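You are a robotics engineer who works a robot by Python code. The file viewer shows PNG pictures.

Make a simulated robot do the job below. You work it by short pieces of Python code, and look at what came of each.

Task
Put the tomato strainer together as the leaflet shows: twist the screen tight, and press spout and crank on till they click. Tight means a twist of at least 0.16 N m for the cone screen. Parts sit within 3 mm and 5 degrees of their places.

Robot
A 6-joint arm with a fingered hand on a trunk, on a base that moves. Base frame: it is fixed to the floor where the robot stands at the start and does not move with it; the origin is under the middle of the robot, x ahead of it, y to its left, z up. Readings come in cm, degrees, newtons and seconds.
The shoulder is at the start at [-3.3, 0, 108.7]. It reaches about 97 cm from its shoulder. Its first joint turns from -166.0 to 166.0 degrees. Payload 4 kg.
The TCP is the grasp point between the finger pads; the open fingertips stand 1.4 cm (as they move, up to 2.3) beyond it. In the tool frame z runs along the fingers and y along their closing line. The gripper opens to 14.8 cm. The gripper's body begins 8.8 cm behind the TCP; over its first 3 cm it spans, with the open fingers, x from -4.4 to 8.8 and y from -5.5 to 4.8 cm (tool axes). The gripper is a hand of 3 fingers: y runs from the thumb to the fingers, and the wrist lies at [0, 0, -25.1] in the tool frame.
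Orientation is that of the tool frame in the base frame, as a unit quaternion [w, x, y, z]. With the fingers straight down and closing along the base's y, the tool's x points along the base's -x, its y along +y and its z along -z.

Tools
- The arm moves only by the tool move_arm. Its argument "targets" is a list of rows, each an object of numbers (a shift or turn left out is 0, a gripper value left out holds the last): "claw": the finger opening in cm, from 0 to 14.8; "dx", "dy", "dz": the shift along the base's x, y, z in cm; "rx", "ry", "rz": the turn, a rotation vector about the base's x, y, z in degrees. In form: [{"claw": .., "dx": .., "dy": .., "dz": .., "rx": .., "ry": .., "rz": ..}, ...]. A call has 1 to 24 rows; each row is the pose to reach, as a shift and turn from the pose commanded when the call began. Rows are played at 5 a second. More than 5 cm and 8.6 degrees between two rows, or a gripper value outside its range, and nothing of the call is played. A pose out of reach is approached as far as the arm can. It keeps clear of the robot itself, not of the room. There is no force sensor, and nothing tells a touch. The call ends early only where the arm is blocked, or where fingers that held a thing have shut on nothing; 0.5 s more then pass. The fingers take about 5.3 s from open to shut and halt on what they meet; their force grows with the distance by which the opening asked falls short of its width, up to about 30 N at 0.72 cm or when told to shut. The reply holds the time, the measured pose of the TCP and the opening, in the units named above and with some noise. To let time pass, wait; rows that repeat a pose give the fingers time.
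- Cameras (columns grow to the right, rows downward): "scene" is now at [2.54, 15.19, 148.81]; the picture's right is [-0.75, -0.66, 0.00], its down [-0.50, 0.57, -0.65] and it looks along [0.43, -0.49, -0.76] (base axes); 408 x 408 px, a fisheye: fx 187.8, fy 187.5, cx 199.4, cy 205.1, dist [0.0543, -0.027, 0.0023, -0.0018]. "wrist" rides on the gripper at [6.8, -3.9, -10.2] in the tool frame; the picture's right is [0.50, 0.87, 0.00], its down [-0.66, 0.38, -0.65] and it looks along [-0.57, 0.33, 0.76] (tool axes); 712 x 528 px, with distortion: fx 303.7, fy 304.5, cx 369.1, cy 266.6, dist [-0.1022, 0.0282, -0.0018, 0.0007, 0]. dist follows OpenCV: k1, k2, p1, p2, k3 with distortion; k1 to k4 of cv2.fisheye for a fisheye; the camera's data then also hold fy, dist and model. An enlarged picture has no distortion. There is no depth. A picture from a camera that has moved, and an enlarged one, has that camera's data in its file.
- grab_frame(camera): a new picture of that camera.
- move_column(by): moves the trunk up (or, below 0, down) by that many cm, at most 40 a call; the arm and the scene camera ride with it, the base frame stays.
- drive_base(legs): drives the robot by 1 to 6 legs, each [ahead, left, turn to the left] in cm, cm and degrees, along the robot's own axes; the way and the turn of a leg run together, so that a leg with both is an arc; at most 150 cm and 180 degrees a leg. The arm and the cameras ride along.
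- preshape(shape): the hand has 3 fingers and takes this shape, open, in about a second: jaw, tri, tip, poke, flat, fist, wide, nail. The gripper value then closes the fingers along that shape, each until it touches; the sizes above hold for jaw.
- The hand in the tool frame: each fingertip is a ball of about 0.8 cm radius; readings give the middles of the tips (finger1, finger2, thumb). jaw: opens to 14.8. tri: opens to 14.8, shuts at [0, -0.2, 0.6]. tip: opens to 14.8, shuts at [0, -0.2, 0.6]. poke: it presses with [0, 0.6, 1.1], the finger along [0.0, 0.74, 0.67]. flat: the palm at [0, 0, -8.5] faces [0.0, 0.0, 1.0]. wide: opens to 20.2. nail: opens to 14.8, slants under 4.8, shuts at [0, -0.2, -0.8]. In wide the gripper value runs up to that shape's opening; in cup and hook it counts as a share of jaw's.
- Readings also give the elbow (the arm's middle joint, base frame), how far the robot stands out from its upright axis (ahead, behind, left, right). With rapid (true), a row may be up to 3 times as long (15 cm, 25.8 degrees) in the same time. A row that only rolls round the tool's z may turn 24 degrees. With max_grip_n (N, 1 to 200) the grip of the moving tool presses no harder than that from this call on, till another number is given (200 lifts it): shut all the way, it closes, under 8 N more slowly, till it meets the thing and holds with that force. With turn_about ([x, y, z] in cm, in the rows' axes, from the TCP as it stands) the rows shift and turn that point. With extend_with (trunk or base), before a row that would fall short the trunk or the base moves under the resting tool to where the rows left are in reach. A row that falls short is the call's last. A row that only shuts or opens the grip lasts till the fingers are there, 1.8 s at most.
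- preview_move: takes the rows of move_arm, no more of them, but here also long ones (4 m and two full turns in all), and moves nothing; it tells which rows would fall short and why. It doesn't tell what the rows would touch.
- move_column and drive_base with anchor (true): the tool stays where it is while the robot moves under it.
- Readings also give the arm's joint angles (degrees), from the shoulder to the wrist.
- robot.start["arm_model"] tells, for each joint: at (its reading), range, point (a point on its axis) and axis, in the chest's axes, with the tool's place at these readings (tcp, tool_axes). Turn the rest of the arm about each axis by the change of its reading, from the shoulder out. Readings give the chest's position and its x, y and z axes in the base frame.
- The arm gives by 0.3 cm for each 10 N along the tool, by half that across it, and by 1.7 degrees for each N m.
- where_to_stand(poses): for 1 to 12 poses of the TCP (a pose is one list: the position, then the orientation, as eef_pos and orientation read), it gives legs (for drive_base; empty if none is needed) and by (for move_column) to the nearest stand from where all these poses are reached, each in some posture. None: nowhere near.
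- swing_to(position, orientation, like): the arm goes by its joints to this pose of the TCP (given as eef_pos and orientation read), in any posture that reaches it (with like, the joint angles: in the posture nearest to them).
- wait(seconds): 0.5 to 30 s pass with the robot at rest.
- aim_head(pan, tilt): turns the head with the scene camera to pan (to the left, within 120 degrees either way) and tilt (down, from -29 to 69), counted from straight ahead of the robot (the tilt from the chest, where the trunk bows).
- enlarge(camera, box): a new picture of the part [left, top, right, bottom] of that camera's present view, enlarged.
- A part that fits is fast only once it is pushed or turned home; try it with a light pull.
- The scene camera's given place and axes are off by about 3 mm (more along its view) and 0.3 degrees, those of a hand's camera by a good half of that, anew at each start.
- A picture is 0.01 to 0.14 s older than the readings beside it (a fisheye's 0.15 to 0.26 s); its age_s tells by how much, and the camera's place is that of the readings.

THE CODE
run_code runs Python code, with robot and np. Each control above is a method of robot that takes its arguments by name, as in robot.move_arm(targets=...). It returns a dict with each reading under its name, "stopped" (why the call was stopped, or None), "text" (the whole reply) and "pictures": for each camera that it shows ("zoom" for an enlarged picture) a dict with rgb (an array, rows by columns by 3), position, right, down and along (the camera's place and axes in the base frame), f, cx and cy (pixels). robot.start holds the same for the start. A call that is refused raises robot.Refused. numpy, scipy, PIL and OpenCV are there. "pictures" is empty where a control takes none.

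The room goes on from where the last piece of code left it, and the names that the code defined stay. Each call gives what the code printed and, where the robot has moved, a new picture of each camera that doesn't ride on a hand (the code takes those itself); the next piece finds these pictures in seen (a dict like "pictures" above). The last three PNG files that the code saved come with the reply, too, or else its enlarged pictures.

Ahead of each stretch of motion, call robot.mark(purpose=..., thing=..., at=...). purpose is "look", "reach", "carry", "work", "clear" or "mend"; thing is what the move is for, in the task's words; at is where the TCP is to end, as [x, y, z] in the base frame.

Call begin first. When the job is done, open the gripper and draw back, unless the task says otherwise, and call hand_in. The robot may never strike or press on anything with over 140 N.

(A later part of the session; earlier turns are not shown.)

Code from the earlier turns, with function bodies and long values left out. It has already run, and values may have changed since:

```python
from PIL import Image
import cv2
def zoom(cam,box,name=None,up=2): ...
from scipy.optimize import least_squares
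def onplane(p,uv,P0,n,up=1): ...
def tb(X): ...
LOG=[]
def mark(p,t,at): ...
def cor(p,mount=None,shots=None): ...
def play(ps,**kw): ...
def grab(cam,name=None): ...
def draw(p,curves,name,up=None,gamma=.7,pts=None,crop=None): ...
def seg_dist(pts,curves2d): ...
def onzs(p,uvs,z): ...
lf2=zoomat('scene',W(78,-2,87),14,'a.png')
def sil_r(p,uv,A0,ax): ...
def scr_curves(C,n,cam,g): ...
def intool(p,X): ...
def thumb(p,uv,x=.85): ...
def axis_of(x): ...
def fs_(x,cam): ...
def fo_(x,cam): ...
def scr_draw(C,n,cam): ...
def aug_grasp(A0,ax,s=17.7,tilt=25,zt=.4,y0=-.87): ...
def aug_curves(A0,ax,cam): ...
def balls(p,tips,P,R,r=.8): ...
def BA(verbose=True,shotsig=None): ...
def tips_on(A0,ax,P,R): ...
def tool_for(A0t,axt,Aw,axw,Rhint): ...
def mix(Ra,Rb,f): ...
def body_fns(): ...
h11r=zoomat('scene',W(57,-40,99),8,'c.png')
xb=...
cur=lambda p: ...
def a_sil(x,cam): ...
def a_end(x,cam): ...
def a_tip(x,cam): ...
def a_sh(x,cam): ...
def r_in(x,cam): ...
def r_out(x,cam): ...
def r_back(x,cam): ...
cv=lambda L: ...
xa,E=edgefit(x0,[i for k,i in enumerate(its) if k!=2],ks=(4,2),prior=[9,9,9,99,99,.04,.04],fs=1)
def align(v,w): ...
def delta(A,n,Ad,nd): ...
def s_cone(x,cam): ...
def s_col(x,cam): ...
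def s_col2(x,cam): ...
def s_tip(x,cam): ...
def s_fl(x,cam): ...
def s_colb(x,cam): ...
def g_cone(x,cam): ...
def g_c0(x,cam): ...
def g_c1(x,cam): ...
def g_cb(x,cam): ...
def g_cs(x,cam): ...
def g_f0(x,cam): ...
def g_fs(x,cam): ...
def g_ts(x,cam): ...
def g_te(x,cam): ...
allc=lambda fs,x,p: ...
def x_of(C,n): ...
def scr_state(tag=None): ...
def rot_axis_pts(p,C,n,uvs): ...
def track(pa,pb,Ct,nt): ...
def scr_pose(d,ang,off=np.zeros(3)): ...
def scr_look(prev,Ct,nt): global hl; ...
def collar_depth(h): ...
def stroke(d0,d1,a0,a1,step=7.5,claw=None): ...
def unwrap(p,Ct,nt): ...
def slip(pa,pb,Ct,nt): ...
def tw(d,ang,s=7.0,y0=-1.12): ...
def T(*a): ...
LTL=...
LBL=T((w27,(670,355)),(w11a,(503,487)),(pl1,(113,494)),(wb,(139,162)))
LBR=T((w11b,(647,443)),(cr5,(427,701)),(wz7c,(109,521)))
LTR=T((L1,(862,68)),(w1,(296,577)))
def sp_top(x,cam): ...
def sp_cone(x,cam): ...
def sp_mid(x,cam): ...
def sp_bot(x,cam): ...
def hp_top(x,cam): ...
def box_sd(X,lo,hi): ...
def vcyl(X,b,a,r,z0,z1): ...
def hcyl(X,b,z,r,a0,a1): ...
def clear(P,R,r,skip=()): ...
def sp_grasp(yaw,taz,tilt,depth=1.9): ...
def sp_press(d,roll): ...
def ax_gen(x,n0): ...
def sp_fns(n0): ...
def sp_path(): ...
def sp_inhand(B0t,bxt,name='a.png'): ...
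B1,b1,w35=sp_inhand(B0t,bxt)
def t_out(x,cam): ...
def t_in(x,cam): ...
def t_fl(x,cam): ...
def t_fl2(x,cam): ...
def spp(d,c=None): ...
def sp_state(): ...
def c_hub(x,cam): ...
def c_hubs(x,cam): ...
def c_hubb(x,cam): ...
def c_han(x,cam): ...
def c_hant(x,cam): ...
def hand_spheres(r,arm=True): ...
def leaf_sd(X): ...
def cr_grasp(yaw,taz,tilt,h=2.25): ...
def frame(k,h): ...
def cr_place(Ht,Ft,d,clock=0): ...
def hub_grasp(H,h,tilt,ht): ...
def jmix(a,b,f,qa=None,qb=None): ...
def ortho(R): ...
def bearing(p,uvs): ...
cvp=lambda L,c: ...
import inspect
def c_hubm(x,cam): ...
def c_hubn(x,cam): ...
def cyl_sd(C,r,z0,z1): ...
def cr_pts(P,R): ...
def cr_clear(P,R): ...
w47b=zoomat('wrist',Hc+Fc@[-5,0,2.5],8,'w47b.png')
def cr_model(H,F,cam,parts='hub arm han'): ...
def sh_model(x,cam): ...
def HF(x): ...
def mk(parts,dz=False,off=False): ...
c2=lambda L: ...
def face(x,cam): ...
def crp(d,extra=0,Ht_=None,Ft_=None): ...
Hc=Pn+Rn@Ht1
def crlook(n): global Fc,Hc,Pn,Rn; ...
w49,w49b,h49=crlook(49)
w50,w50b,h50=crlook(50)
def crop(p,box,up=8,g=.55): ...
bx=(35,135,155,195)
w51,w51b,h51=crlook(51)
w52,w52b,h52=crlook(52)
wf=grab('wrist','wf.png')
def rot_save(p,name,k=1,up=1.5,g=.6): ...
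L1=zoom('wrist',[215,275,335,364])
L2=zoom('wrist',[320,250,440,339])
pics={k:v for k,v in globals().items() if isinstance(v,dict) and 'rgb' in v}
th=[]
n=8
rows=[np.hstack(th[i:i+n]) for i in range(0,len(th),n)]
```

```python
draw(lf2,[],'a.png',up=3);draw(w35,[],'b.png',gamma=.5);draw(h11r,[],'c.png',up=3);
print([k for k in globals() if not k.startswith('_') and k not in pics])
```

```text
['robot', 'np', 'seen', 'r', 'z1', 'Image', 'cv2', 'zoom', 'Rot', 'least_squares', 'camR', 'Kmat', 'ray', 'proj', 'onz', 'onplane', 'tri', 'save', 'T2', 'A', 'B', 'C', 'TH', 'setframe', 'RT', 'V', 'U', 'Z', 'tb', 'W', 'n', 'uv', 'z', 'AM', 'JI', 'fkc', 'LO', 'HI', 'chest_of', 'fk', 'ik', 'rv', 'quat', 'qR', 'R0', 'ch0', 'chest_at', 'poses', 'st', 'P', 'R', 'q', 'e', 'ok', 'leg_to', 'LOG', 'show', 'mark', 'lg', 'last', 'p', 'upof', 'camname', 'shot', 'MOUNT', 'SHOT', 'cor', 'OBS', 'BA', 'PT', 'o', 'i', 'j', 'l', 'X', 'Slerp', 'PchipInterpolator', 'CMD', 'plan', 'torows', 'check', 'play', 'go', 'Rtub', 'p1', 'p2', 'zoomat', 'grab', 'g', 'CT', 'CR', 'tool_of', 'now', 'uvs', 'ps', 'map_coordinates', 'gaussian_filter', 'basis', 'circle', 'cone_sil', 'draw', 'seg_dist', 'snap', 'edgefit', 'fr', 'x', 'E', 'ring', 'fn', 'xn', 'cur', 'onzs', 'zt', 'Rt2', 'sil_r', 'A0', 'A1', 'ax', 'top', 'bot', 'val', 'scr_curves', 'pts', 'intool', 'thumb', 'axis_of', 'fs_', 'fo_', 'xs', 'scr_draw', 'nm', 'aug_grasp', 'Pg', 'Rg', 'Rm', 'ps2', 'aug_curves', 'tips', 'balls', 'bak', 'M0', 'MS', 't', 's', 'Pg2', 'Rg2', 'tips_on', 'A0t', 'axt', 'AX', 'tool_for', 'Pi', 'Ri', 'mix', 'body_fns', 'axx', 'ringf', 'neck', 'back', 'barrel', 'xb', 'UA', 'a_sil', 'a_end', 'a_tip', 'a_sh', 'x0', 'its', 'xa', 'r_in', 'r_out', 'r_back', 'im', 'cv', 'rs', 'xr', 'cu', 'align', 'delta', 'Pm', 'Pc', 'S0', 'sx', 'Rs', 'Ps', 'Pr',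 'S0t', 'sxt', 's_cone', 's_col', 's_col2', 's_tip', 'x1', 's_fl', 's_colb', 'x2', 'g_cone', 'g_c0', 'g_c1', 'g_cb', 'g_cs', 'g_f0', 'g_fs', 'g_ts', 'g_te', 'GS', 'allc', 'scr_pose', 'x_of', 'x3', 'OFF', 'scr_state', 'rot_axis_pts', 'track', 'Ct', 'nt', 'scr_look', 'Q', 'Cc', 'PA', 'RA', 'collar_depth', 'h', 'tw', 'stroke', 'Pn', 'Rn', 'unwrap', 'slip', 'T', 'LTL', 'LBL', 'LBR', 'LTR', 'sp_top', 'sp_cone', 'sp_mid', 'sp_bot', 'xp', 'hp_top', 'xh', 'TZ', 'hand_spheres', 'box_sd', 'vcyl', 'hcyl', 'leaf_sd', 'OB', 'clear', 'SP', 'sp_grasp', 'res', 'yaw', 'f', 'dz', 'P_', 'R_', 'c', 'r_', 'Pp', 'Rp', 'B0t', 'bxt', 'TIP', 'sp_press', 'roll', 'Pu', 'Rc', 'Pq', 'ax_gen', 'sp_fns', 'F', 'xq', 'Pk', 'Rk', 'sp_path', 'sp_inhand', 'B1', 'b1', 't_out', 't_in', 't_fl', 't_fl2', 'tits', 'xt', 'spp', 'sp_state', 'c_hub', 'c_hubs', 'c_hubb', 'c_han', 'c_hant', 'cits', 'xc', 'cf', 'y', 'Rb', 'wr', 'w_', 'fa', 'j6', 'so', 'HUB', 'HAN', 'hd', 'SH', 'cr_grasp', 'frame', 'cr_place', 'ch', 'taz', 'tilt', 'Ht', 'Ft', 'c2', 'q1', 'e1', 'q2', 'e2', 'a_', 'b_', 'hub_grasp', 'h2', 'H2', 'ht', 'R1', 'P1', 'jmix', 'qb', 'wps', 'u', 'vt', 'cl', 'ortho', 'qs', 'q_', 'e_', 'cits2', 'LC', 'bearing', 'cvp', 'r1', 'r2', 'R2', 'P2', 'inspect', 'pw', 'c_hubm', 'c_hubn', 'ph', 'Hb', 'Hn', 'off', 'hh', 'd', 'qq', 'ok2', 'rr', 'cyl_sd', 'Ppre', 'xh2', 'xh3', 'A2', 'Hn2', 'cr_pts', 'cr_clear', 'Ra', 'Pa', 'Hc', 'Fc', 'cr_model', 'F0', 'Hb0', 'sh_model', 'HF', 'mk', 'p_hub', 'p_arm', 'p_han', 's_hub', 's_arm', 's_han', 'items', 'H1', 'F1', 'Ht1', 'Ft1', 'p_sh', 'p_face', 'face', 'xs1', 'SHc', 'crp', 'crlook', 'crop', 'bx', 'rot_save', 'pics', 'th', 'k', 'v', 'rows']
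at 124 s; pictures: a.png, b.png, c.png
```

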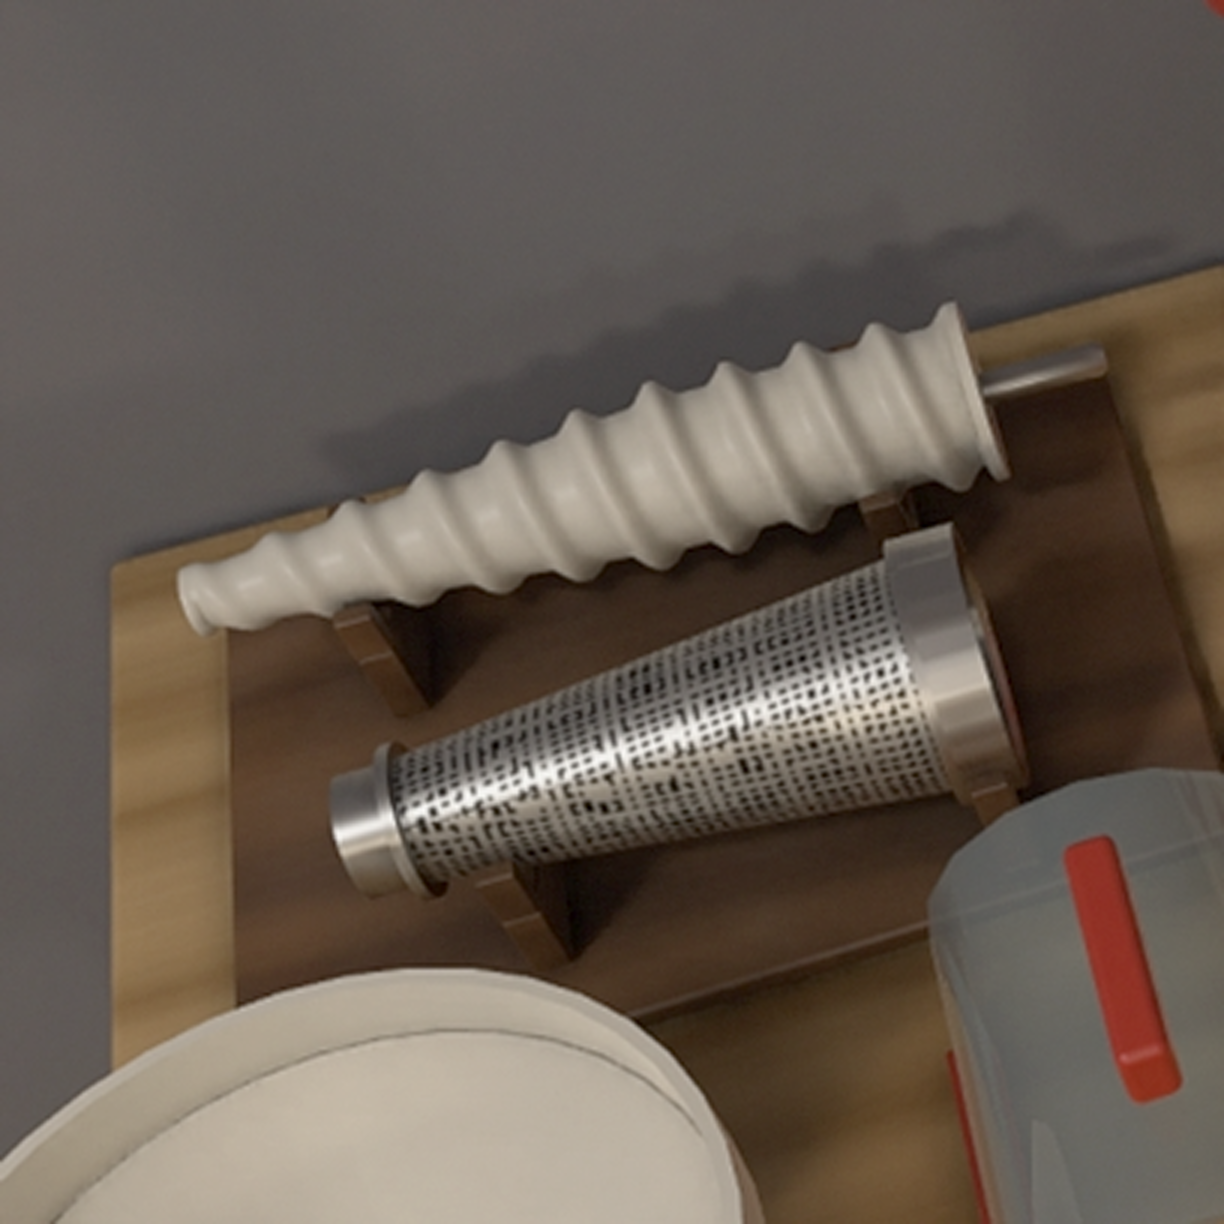

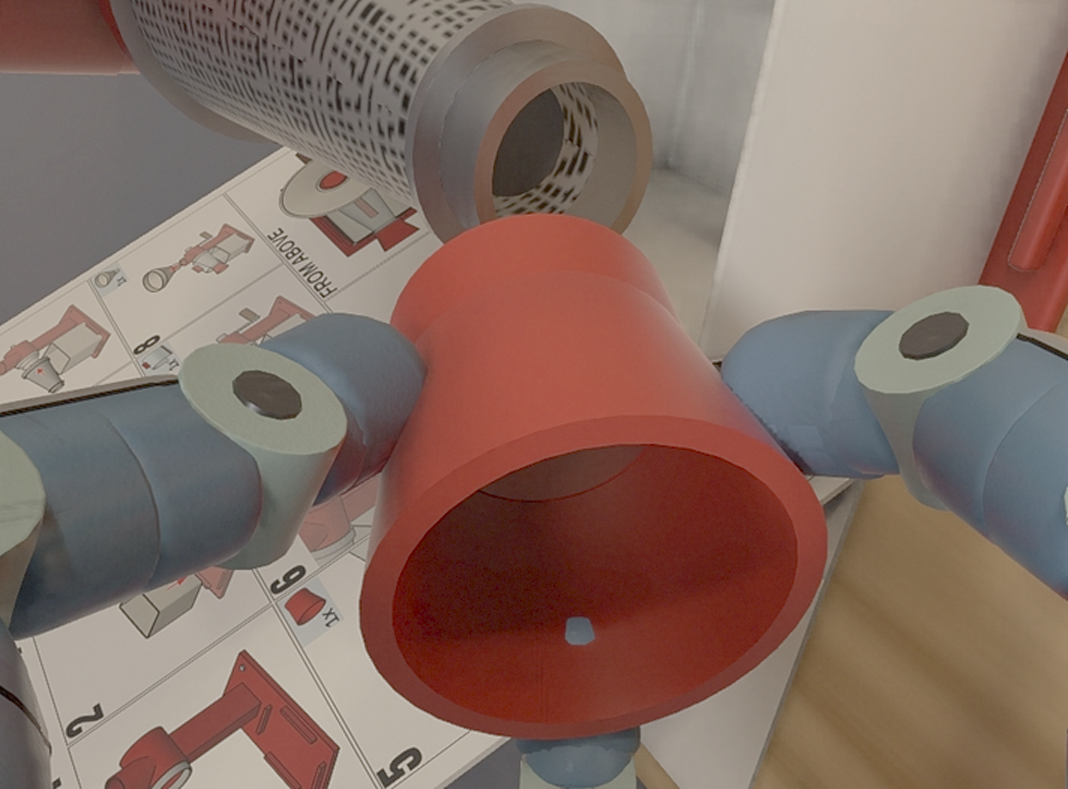

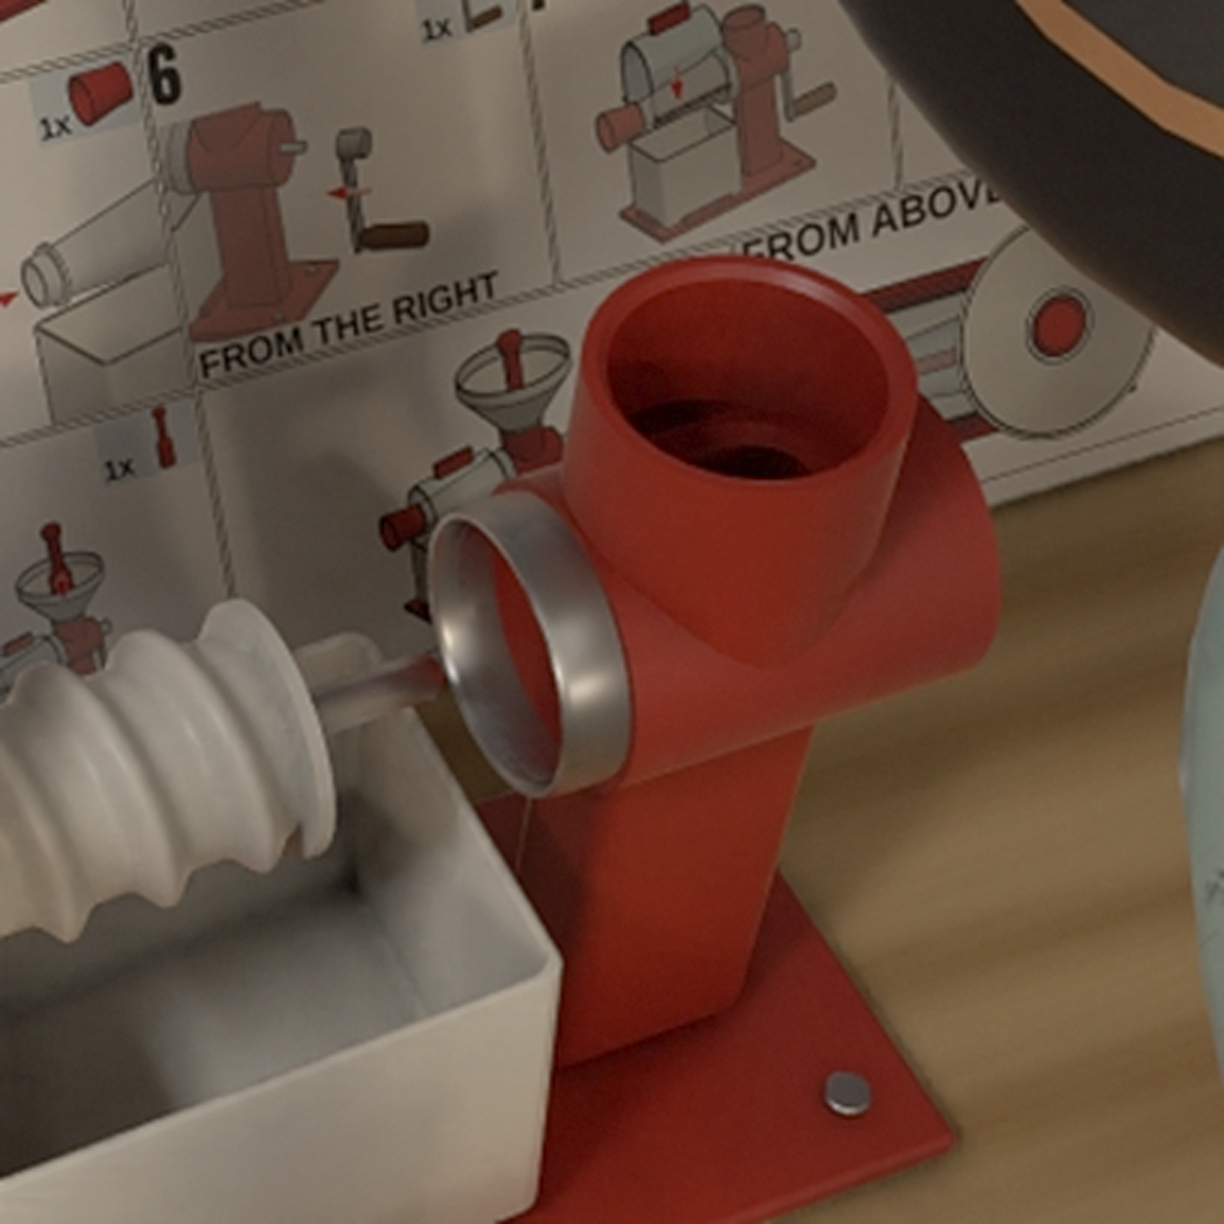

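```python
imL=np.ascontiguousarray(np.rot90(cv2.resize((255*(L1['rgb']/255.)**.55).astype(np.uint8),None,fx=3,fy=3,interpolation=cv2.INTER_CUBIC),1))
Image.fromarray(imL[560:1700,100:1400]).save('a.png');Image.fromarray(imL[250:1150,600:1450]).save('b.png')
for l in LOG:
    if 30<l['t']<52: print(l['t'],tb(np.array(l['eef_pos'])).round(2),l['gripper_width'],l['chest position'])
print(xa,xb)
```

```text
31.2 [83.24  0.21 92.21] 5.74 [0.06, -33.5, 109.11]
34.3 [ 58.61 -21.59  98.48] 5.73 [0.07, -33.52, 109.12]
36.1 [ 58.6  -28.25  98.62] 5.73 [0.05, -33.51, 109.11]
38.2 [ 58.63 -33.76  98.73] 5.72 [0.06, -33.5, 109.12]
38.9 [ 58.62 -33.76  98.68] 5.74 [0.05, -33.5, 109.11]
41.6 [ 58.56 -31.5   98.66] 5.0 [0.02, -33.49, 109.11]
43.3 [ 58.56 -32.66  98.56] 4.89 [0.01, -33.45, 109.16]
45.1 [ 59.06 -32.58 102.93] 7.6 [0.01, -33.48, 109.11]
47.9 [74.19 -2.07 93.93] 9.53 [-0.0, -33.49, 109.12]
51.2 [74.11 -2.02 87.61] 6.44 [0.01, -33.48, 109.11]
[ 57.498 -36.813  98.034  -0.953  -0.074   2.658   0.976] [ 57.153 -37.867  98.453  -0.122   2.9     4.737   6.266   2.68    9.734   3.344   0.537]
at 124 s; pictures: a.png, b.png
```

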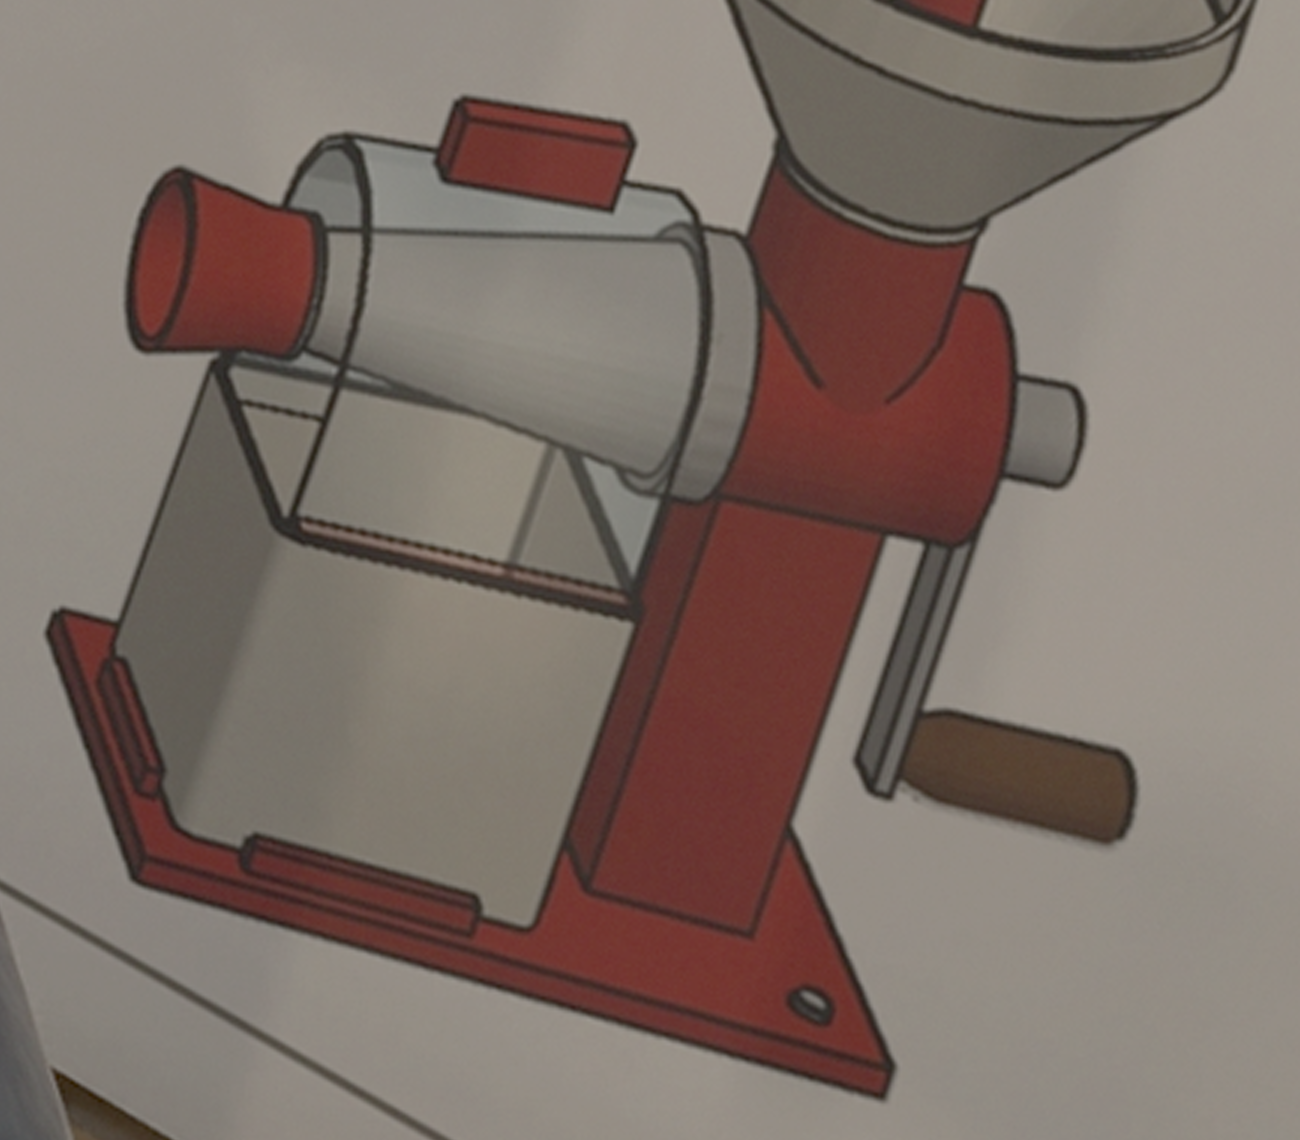

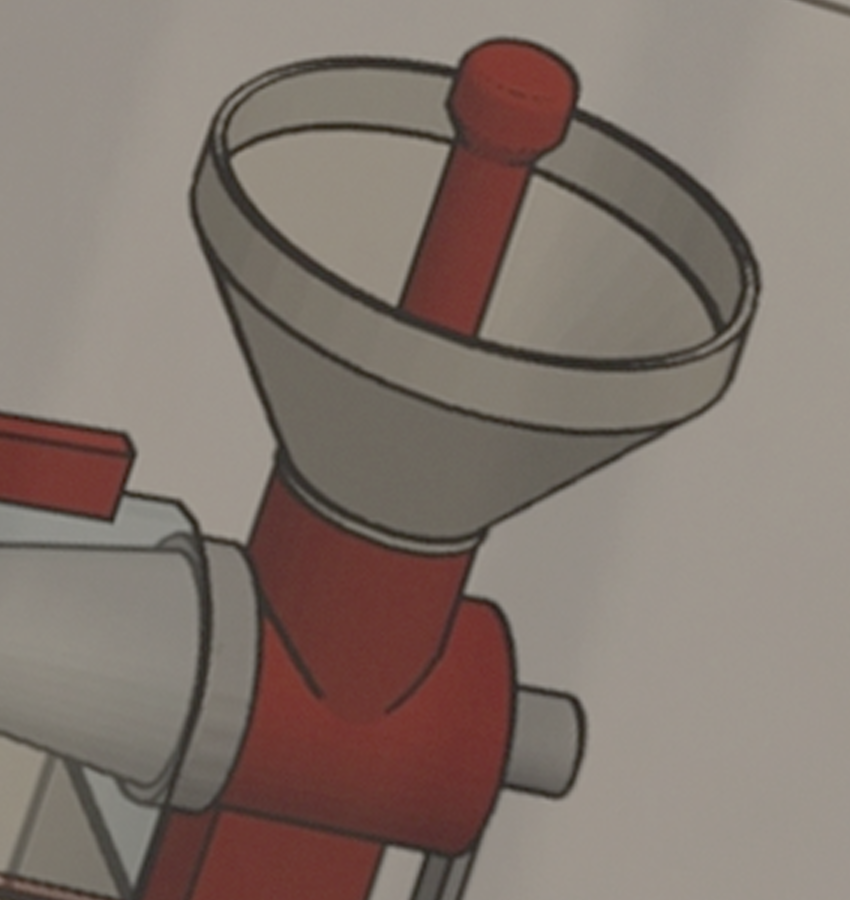

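```python
def ring3(a,r,y=0,z=0): t=np.linspace(0,2*np.pi,145);return np.stack([y+r*np.cos(t),a+0*t,z+r*np.sin(t)],1)
def ringz(z,r,a=-42.63): t=np.linspace(0,2*np.pi,145);return np.stack([r*np.cos(t),a+r*np.sin(t),z+0*t],1)
bb=lambda L:[(u+500,v-310) for u,v in L]
names=dict(aL=-22.5,aR=-51,hw=6.5,hubE=-51,hanE=-55.6,armA=-48.3,armL=10.8,hpz=15,hpr=8.55,hpz2=13,gh0=-28.5,gh1=-34.5,ghz=7,ghw=.6,ghz0=5,g0=-25.2,g1=-37.6,gr=5,gz=0,spE=-19.3,knz=20,cA=-39.6,cB=-45.6,cw=1.8)
pri=dict(spE=.1,hpr=.1,armL=.1)
def feats(d):
    zt,zb=83.05-98.25,82.25-98.25
    P=[((d['hw'],d['aL'],zt),(62,610)),((-d['hw'],d['aL'],zt),(146,857)),((-d['hw'],d['aR'],zt),(893,1068)),((d['hw'],d['aL'],zb),(48,634)),((-d['hw'],d['aL'],zb),(137,881)),((-d['hw'],d['aR'],zb),(884,1097)),
       ((-d['cw'],d['cA'],zt),(587,890)),((-d['cw'],d['cB'],zt),(752,937)),
       ((.8,d['armA'],-d['armL']),(857,762)),((-.8,d['armA'],-d['armL']),(875,793)),((-.8,d['armA']-.6,-d['armL']),(891,797)),
       ((d['ghw'],d['gh0'],d['ghz']),(463,98)),((-d['ghw'],d['gh0'],d['ghz']),(470,115)),((-d['ghw'],d['gh1'],d['ghz']),(634,143)),((d['ghw'],d['gh1'],d['ghz']),(626,126)),((-d['ghw'],d['gh0'],d['ghz0']),(447,181)),((-d['ghw'],d['gh1'],d['ghz0']),(613,210))]
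    def arch(a): t=np.linspace(0,np.pi,60);return np.r_[[[d['gr'],a,-6]],np.stack([d['gr']*np.cos(t),a+0*t,d['gz']+d['gr']*np.sin(t)],1),[[-d['gr'],a,-6]]]
    C=[(ring3(-47.68,3.35),[(995,295),(1008,320),(1015,365),(1010,440),(995,490),(975,530),(960,544)]),
       (ring3(-39.3,3.75),[(745,237),(757,280),(759,340),(750,410),(730,468),(710,497)]),
       (ring3(-37.6,3.75),[(660,232),(680,223),(625,475),(640,490)]),
       (ring3(d['spE'],2.7),[(180,170),(155,195),(135,245),(128,300),(135,340),(148,350),(175,310),(190,260),(194,200)]),
       (ring3(d['spE']-5,2.13),[(313,215),(320,250),(313,305),(295,352)]),
       (ringz(6.45,3.3),[(780,165),(820,205),(870,232),(930,244),(972,238)]),
       (ring3(d['hubE'],1.25),[(1072,385),(1083,405),(1082,440),(1070,475),(1058,487)]),
       (ring3(d['hanE'],1.15,0,-10),[(1122,753),(1133,780),(1130,815),(1113,840)]),
       (ringz(d['hpz'],d['hpr']),bb([(212,140),(235,95),(300,66),(380,57),(450,65),(600,120),(700,195),(757,280),(735,335),(650,367),(540,364),(420,325),(300,258),(230,190)])),
       (ringz(d['hpz2'],d['hpr']),bb([(195,210),(225,275),(310,345),(420,398),(560,430),(660,426),(720,398)])),
       (ringz(d['knz'],1.7),bb([(470,52),(505,39),(550,50),(575,80)])),
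       (arch(d['g0']),[(293,520),(322,430),(345,365),(362,290),(368,220),(360,160),(345,135),(315,155),(288,200)]),
       (arch(d['g1']),[(632,595),(668,505),(690,420),(706,340),(706,260),(695,212),(680,190)])]
    return P,C
O3=np.array([0,-37,0.])
def pj(M,X): X=np.c_[np.atleast_2d(X)-O3,np.ones(len(np.atleast_2d(X)))]@M.T;return X[:,:2]/X[:,2:]
P_,C_=feats(names);X_=np.array([p[0] for p in P_]+[(0,-19.3,0),(0,-42.63,15),(0,-47.68,0)]);u_=np.array([p[1] for p in P_]+[(162,260),(985,-98),(975,418)],float)
M_=np.r_[np.linalg.lstsq(np.c_[X_-O3,np.ones(len(X_))],u_,rcond=None)[0].T,[[0,0,0,1]]]
ks_=list(names)
def fL(x):
    M=np.r_[x[:8],x[8:11]/1000,1].reshape(3,4);d=dict(zip(ks_,x[11:]));P,C=feats(d)
    r=[(pj(M,np.array([p[0] for p in P]))-np.array([p[1] for p in P])).ravel()]+[seg_dist(np.array(u,float),[pj(M,c)]) for c,u in C]
    return np.concatenate(r+[[(d[k]-names[k])/pri.get(k,5) for k in ks_]])
s=least_squares(fL,np.r_[M_.ravel()[:11],[names[k] for k in ks_]],loss='soft_l1',f_scale=2)
LD=dict(zip(ks_,s.x[11:].round(2)));print({k:float(v) for k,v in LD.items()},np.sqrt((s.fun**2).mean()))
ML=np.r_[s.x[:8],s.x[8:11]/1000,1].reshape(3,4);im=imL.copy()
tubc=np.array([[-5,-24.85,-5.2],[5,-24.85,-5.2],[5,-37.85,-5.2],[-5,-37.85,-5.2],[-5,-24.85,-5.2]])
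for c in [c for c,u in feats(LD)[1]]+[tubc]: cv2.polylines(im,[np.round((pj(ML,c)+[100,560])*16).astype(np.int32)],False,(0,255,0),1,cv2.LINE_AA,4)
Image.fromarray(im[250:1700,100:1450]).save('a.png')
```

```text
{'aL': -23.22, 'aR': -48.67, 'hw': 6.62, 'hubE': -50.71, 'hanE': -55.5, 'armA': -48.16, 'armL': 10.89, 'hpz': 15.53, 'hpr': 8.53, 'hpz2': 13.5, 'gh0': -28.24, 'gh1': -34.11, 'ghz': 6.62, 'ghw': 0.5, 'ghz0': 4.43, 'g0': -25.13, 'g1': -37.18, 'gr': 4.48, 'gz': 0.0, 'spE': -19.34, 'knz': 20.11, 'cA': -40.15, 'cB': -45.59, 'cw': 1.74} 1.7110153613538515
at 124 s; pictures: a.png
```

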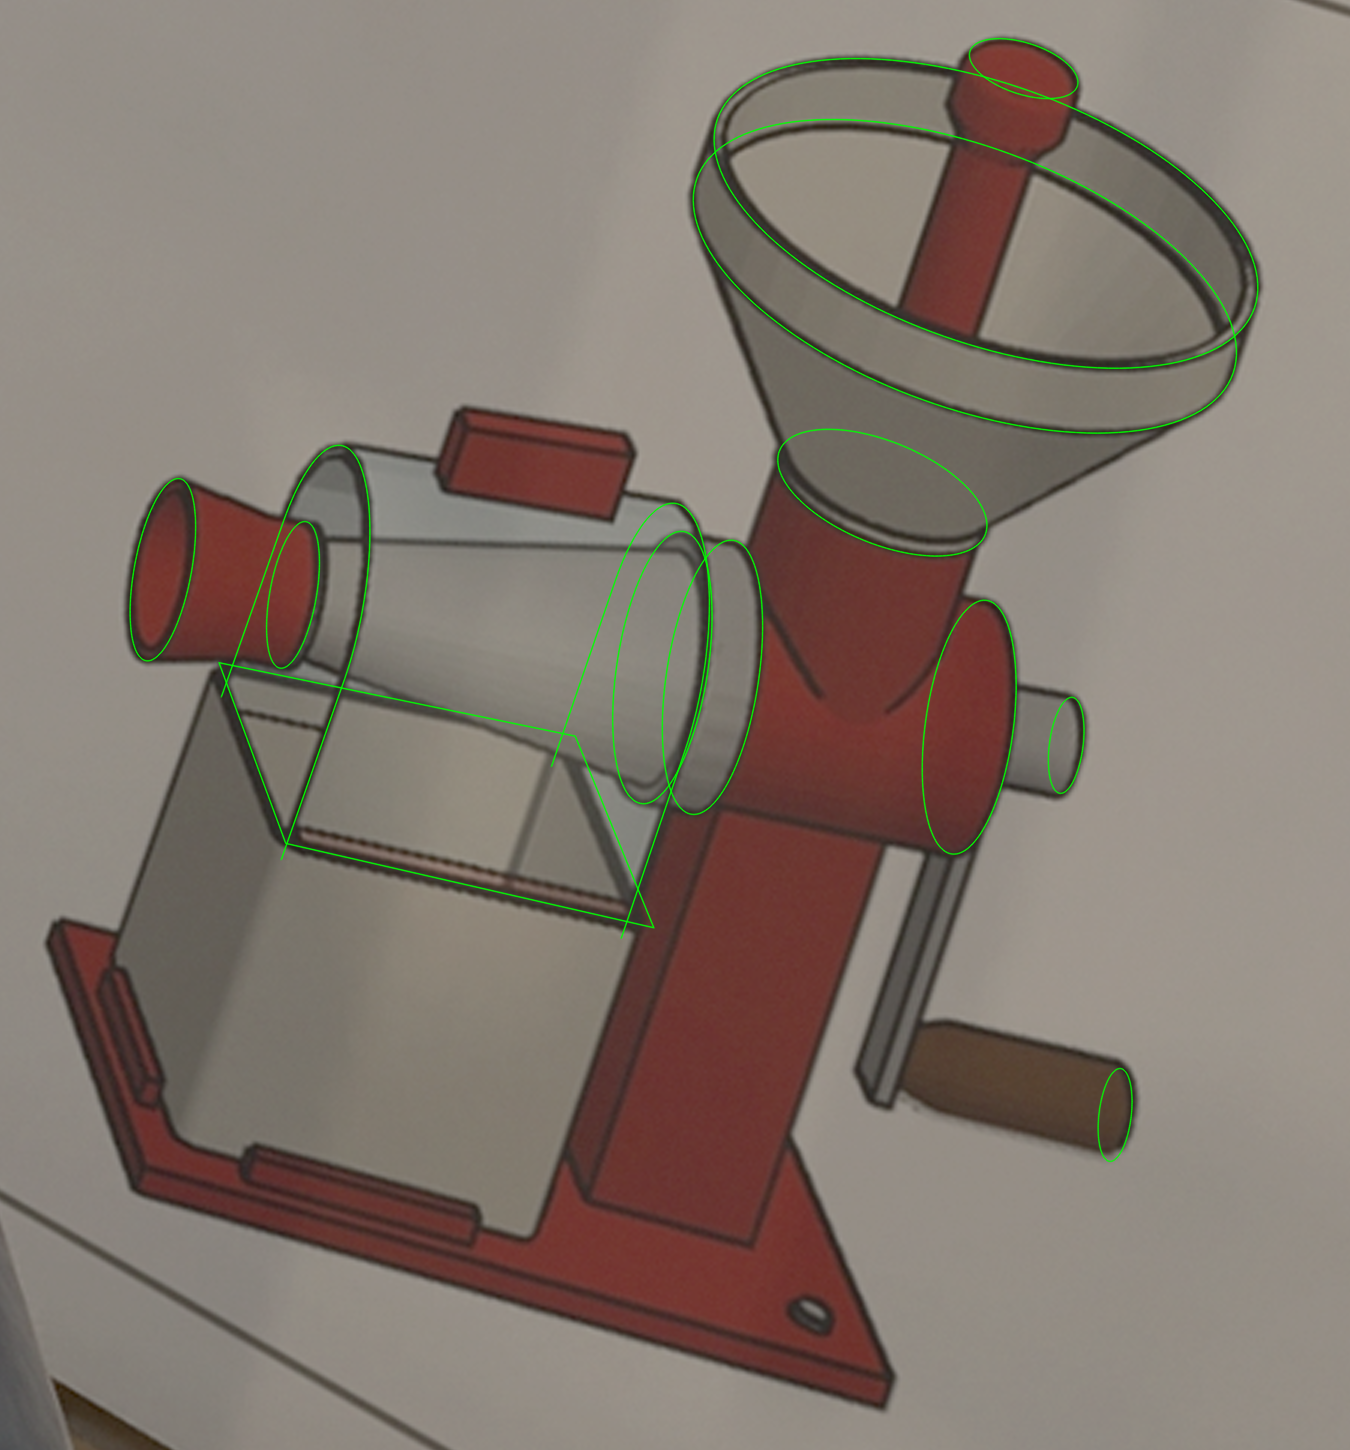

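```python
im=np.ascontiguousarray(np.rot90(cv2.resize((255*(L2['rgb']/255.)**.6).astype(np.uint8),None,fx=6,fy=6,interpolation=cv2.INTER_CUBIC),1));Image.fromarray(im[1350:2100,1400:2700]).save('a.png')
Image.fromarray(np.rot90(crop(w47b,(610,265,712,390),9),1)).save('b.png')
Xl=onplane(cor(wf),(590,470),LTL,np.cross(LBL-LTL,LTR-LTL),1.5) if 0 else None
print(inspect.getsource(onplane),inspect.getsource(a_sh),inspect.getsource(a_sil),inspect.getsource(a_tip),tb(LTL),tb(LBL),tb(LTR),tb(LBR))
z6=zoom('scene',[175,150,243,218]);draw(z6,[],'c.png',up=3.5);
```

```text
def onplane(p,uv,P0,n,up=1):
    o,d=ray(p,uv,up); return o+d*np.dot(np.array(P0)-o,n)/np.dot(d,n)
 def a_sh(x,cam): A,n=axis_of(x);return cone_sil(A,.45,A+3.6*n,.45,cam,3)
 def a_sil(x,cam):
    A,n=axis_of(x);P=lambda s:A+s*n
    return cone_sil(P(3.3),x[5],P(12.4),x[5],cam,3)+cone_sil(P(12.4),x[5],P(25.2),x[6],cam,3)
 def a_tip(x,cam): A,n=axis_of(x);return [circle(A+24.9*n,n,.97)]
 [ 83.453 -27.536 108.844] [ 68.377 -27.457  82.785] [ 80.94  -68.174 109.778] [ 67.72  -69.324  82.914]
at 124 s; pictures: a.png, b.png, c.png
```

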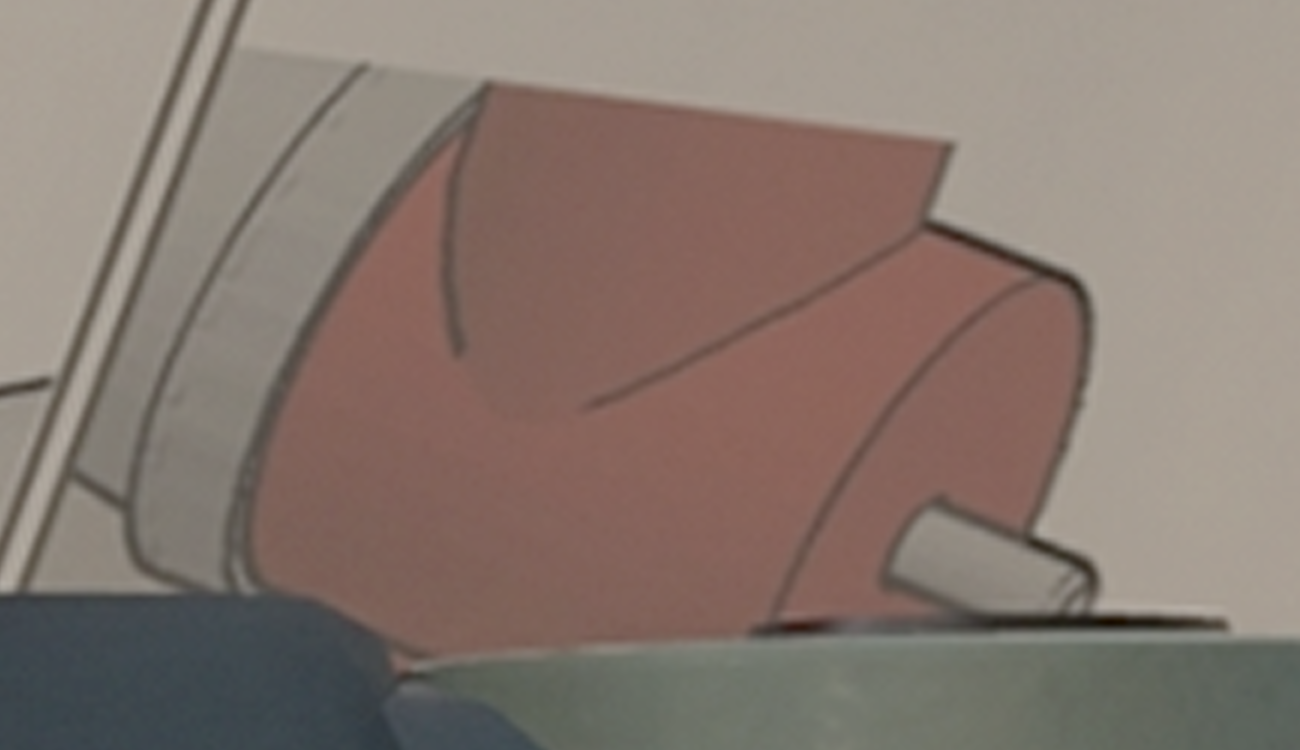

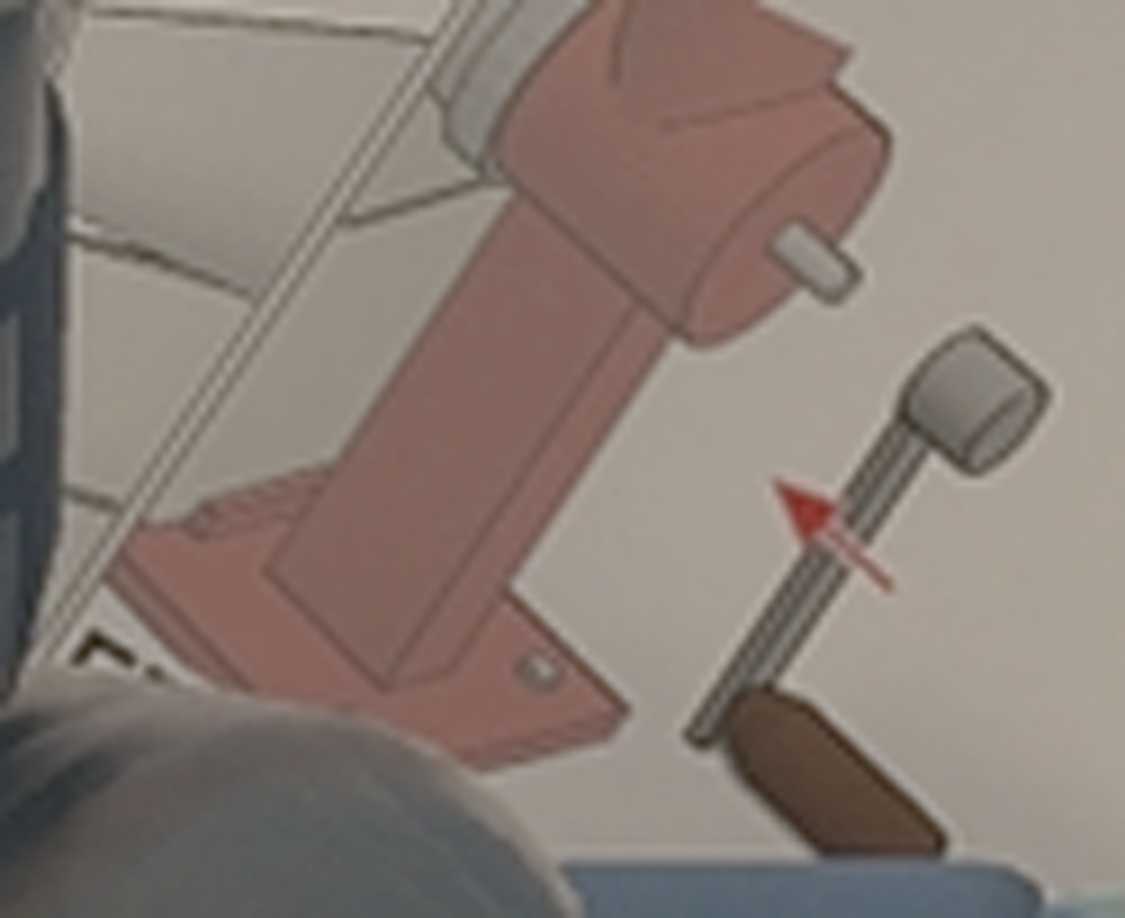

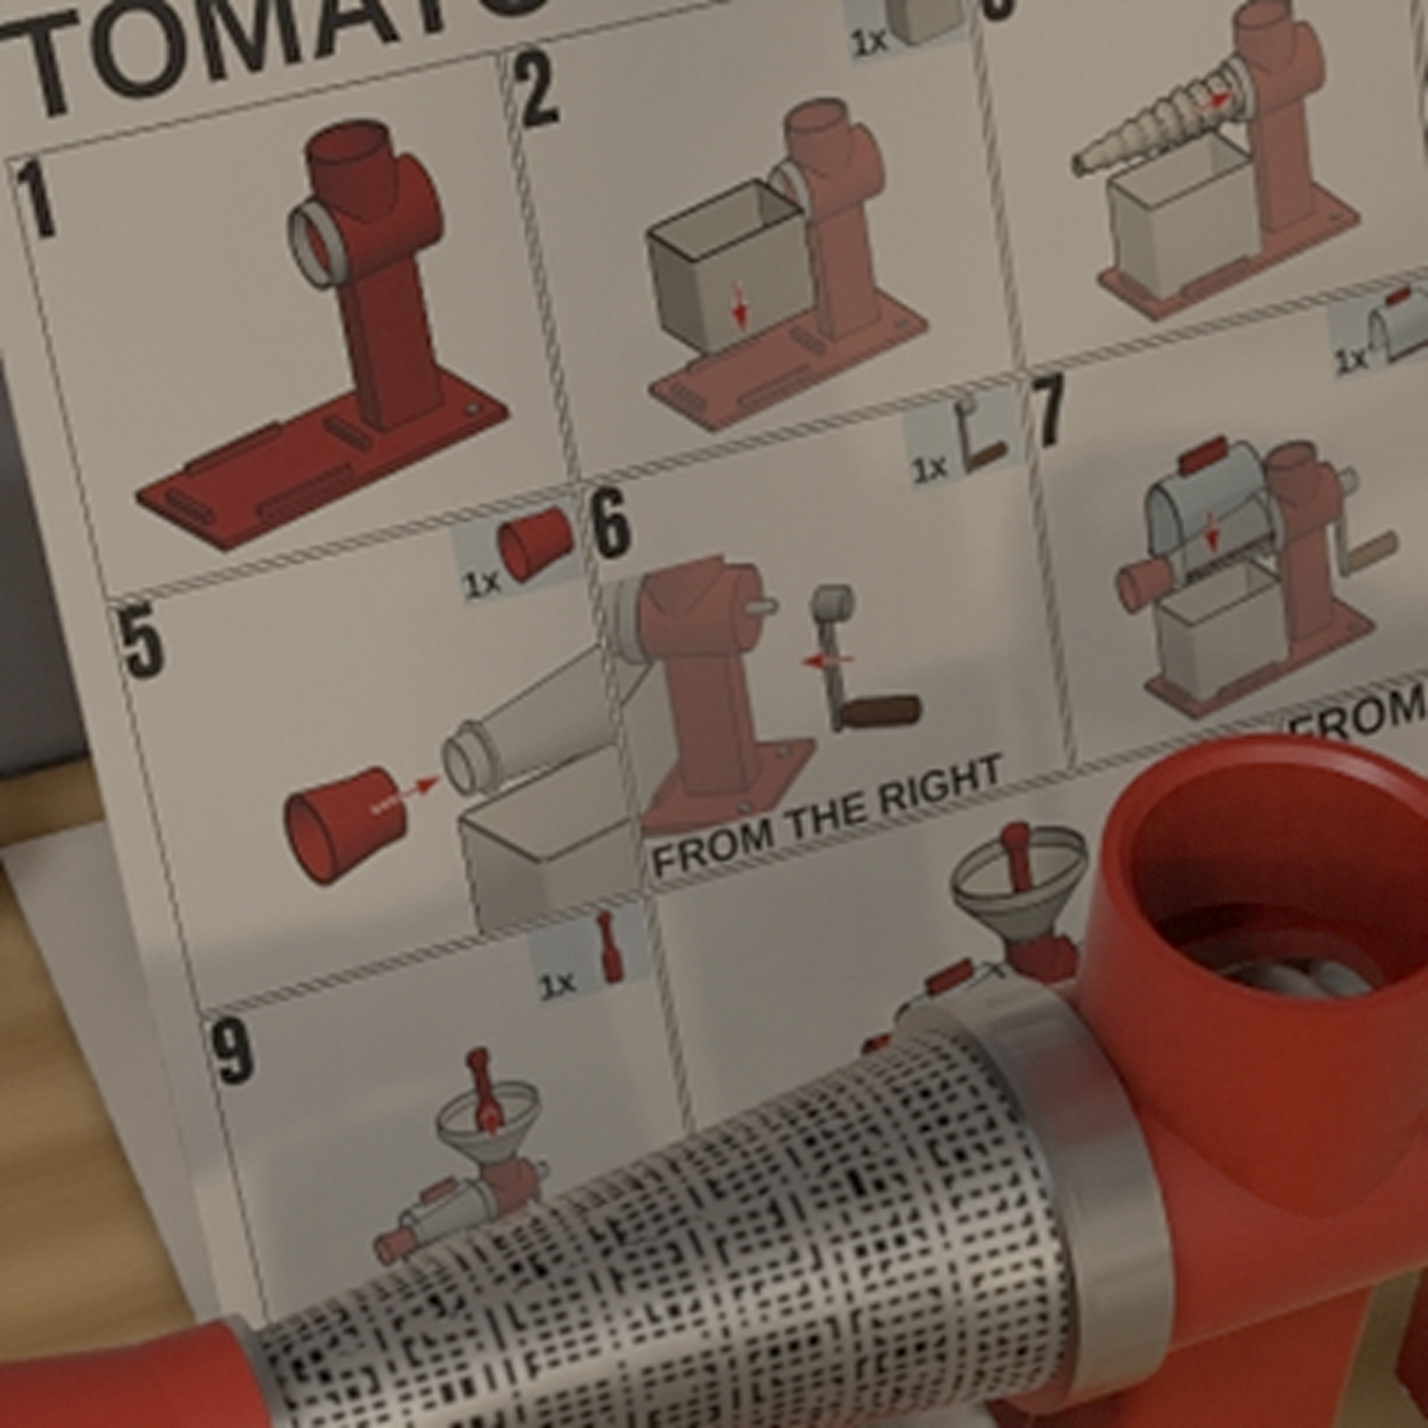

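```python
for p,n in ((h50,'a.png'),(h51,'b.png')):
    draw(p,[],n,up=10,gamma=.55,crop=(950,1400,2350,3050))
draw(w51,[],'c.png',up=2,gamma=.5);
```

```text
at 124 s; pictures: a.png, b.png, c.png
```

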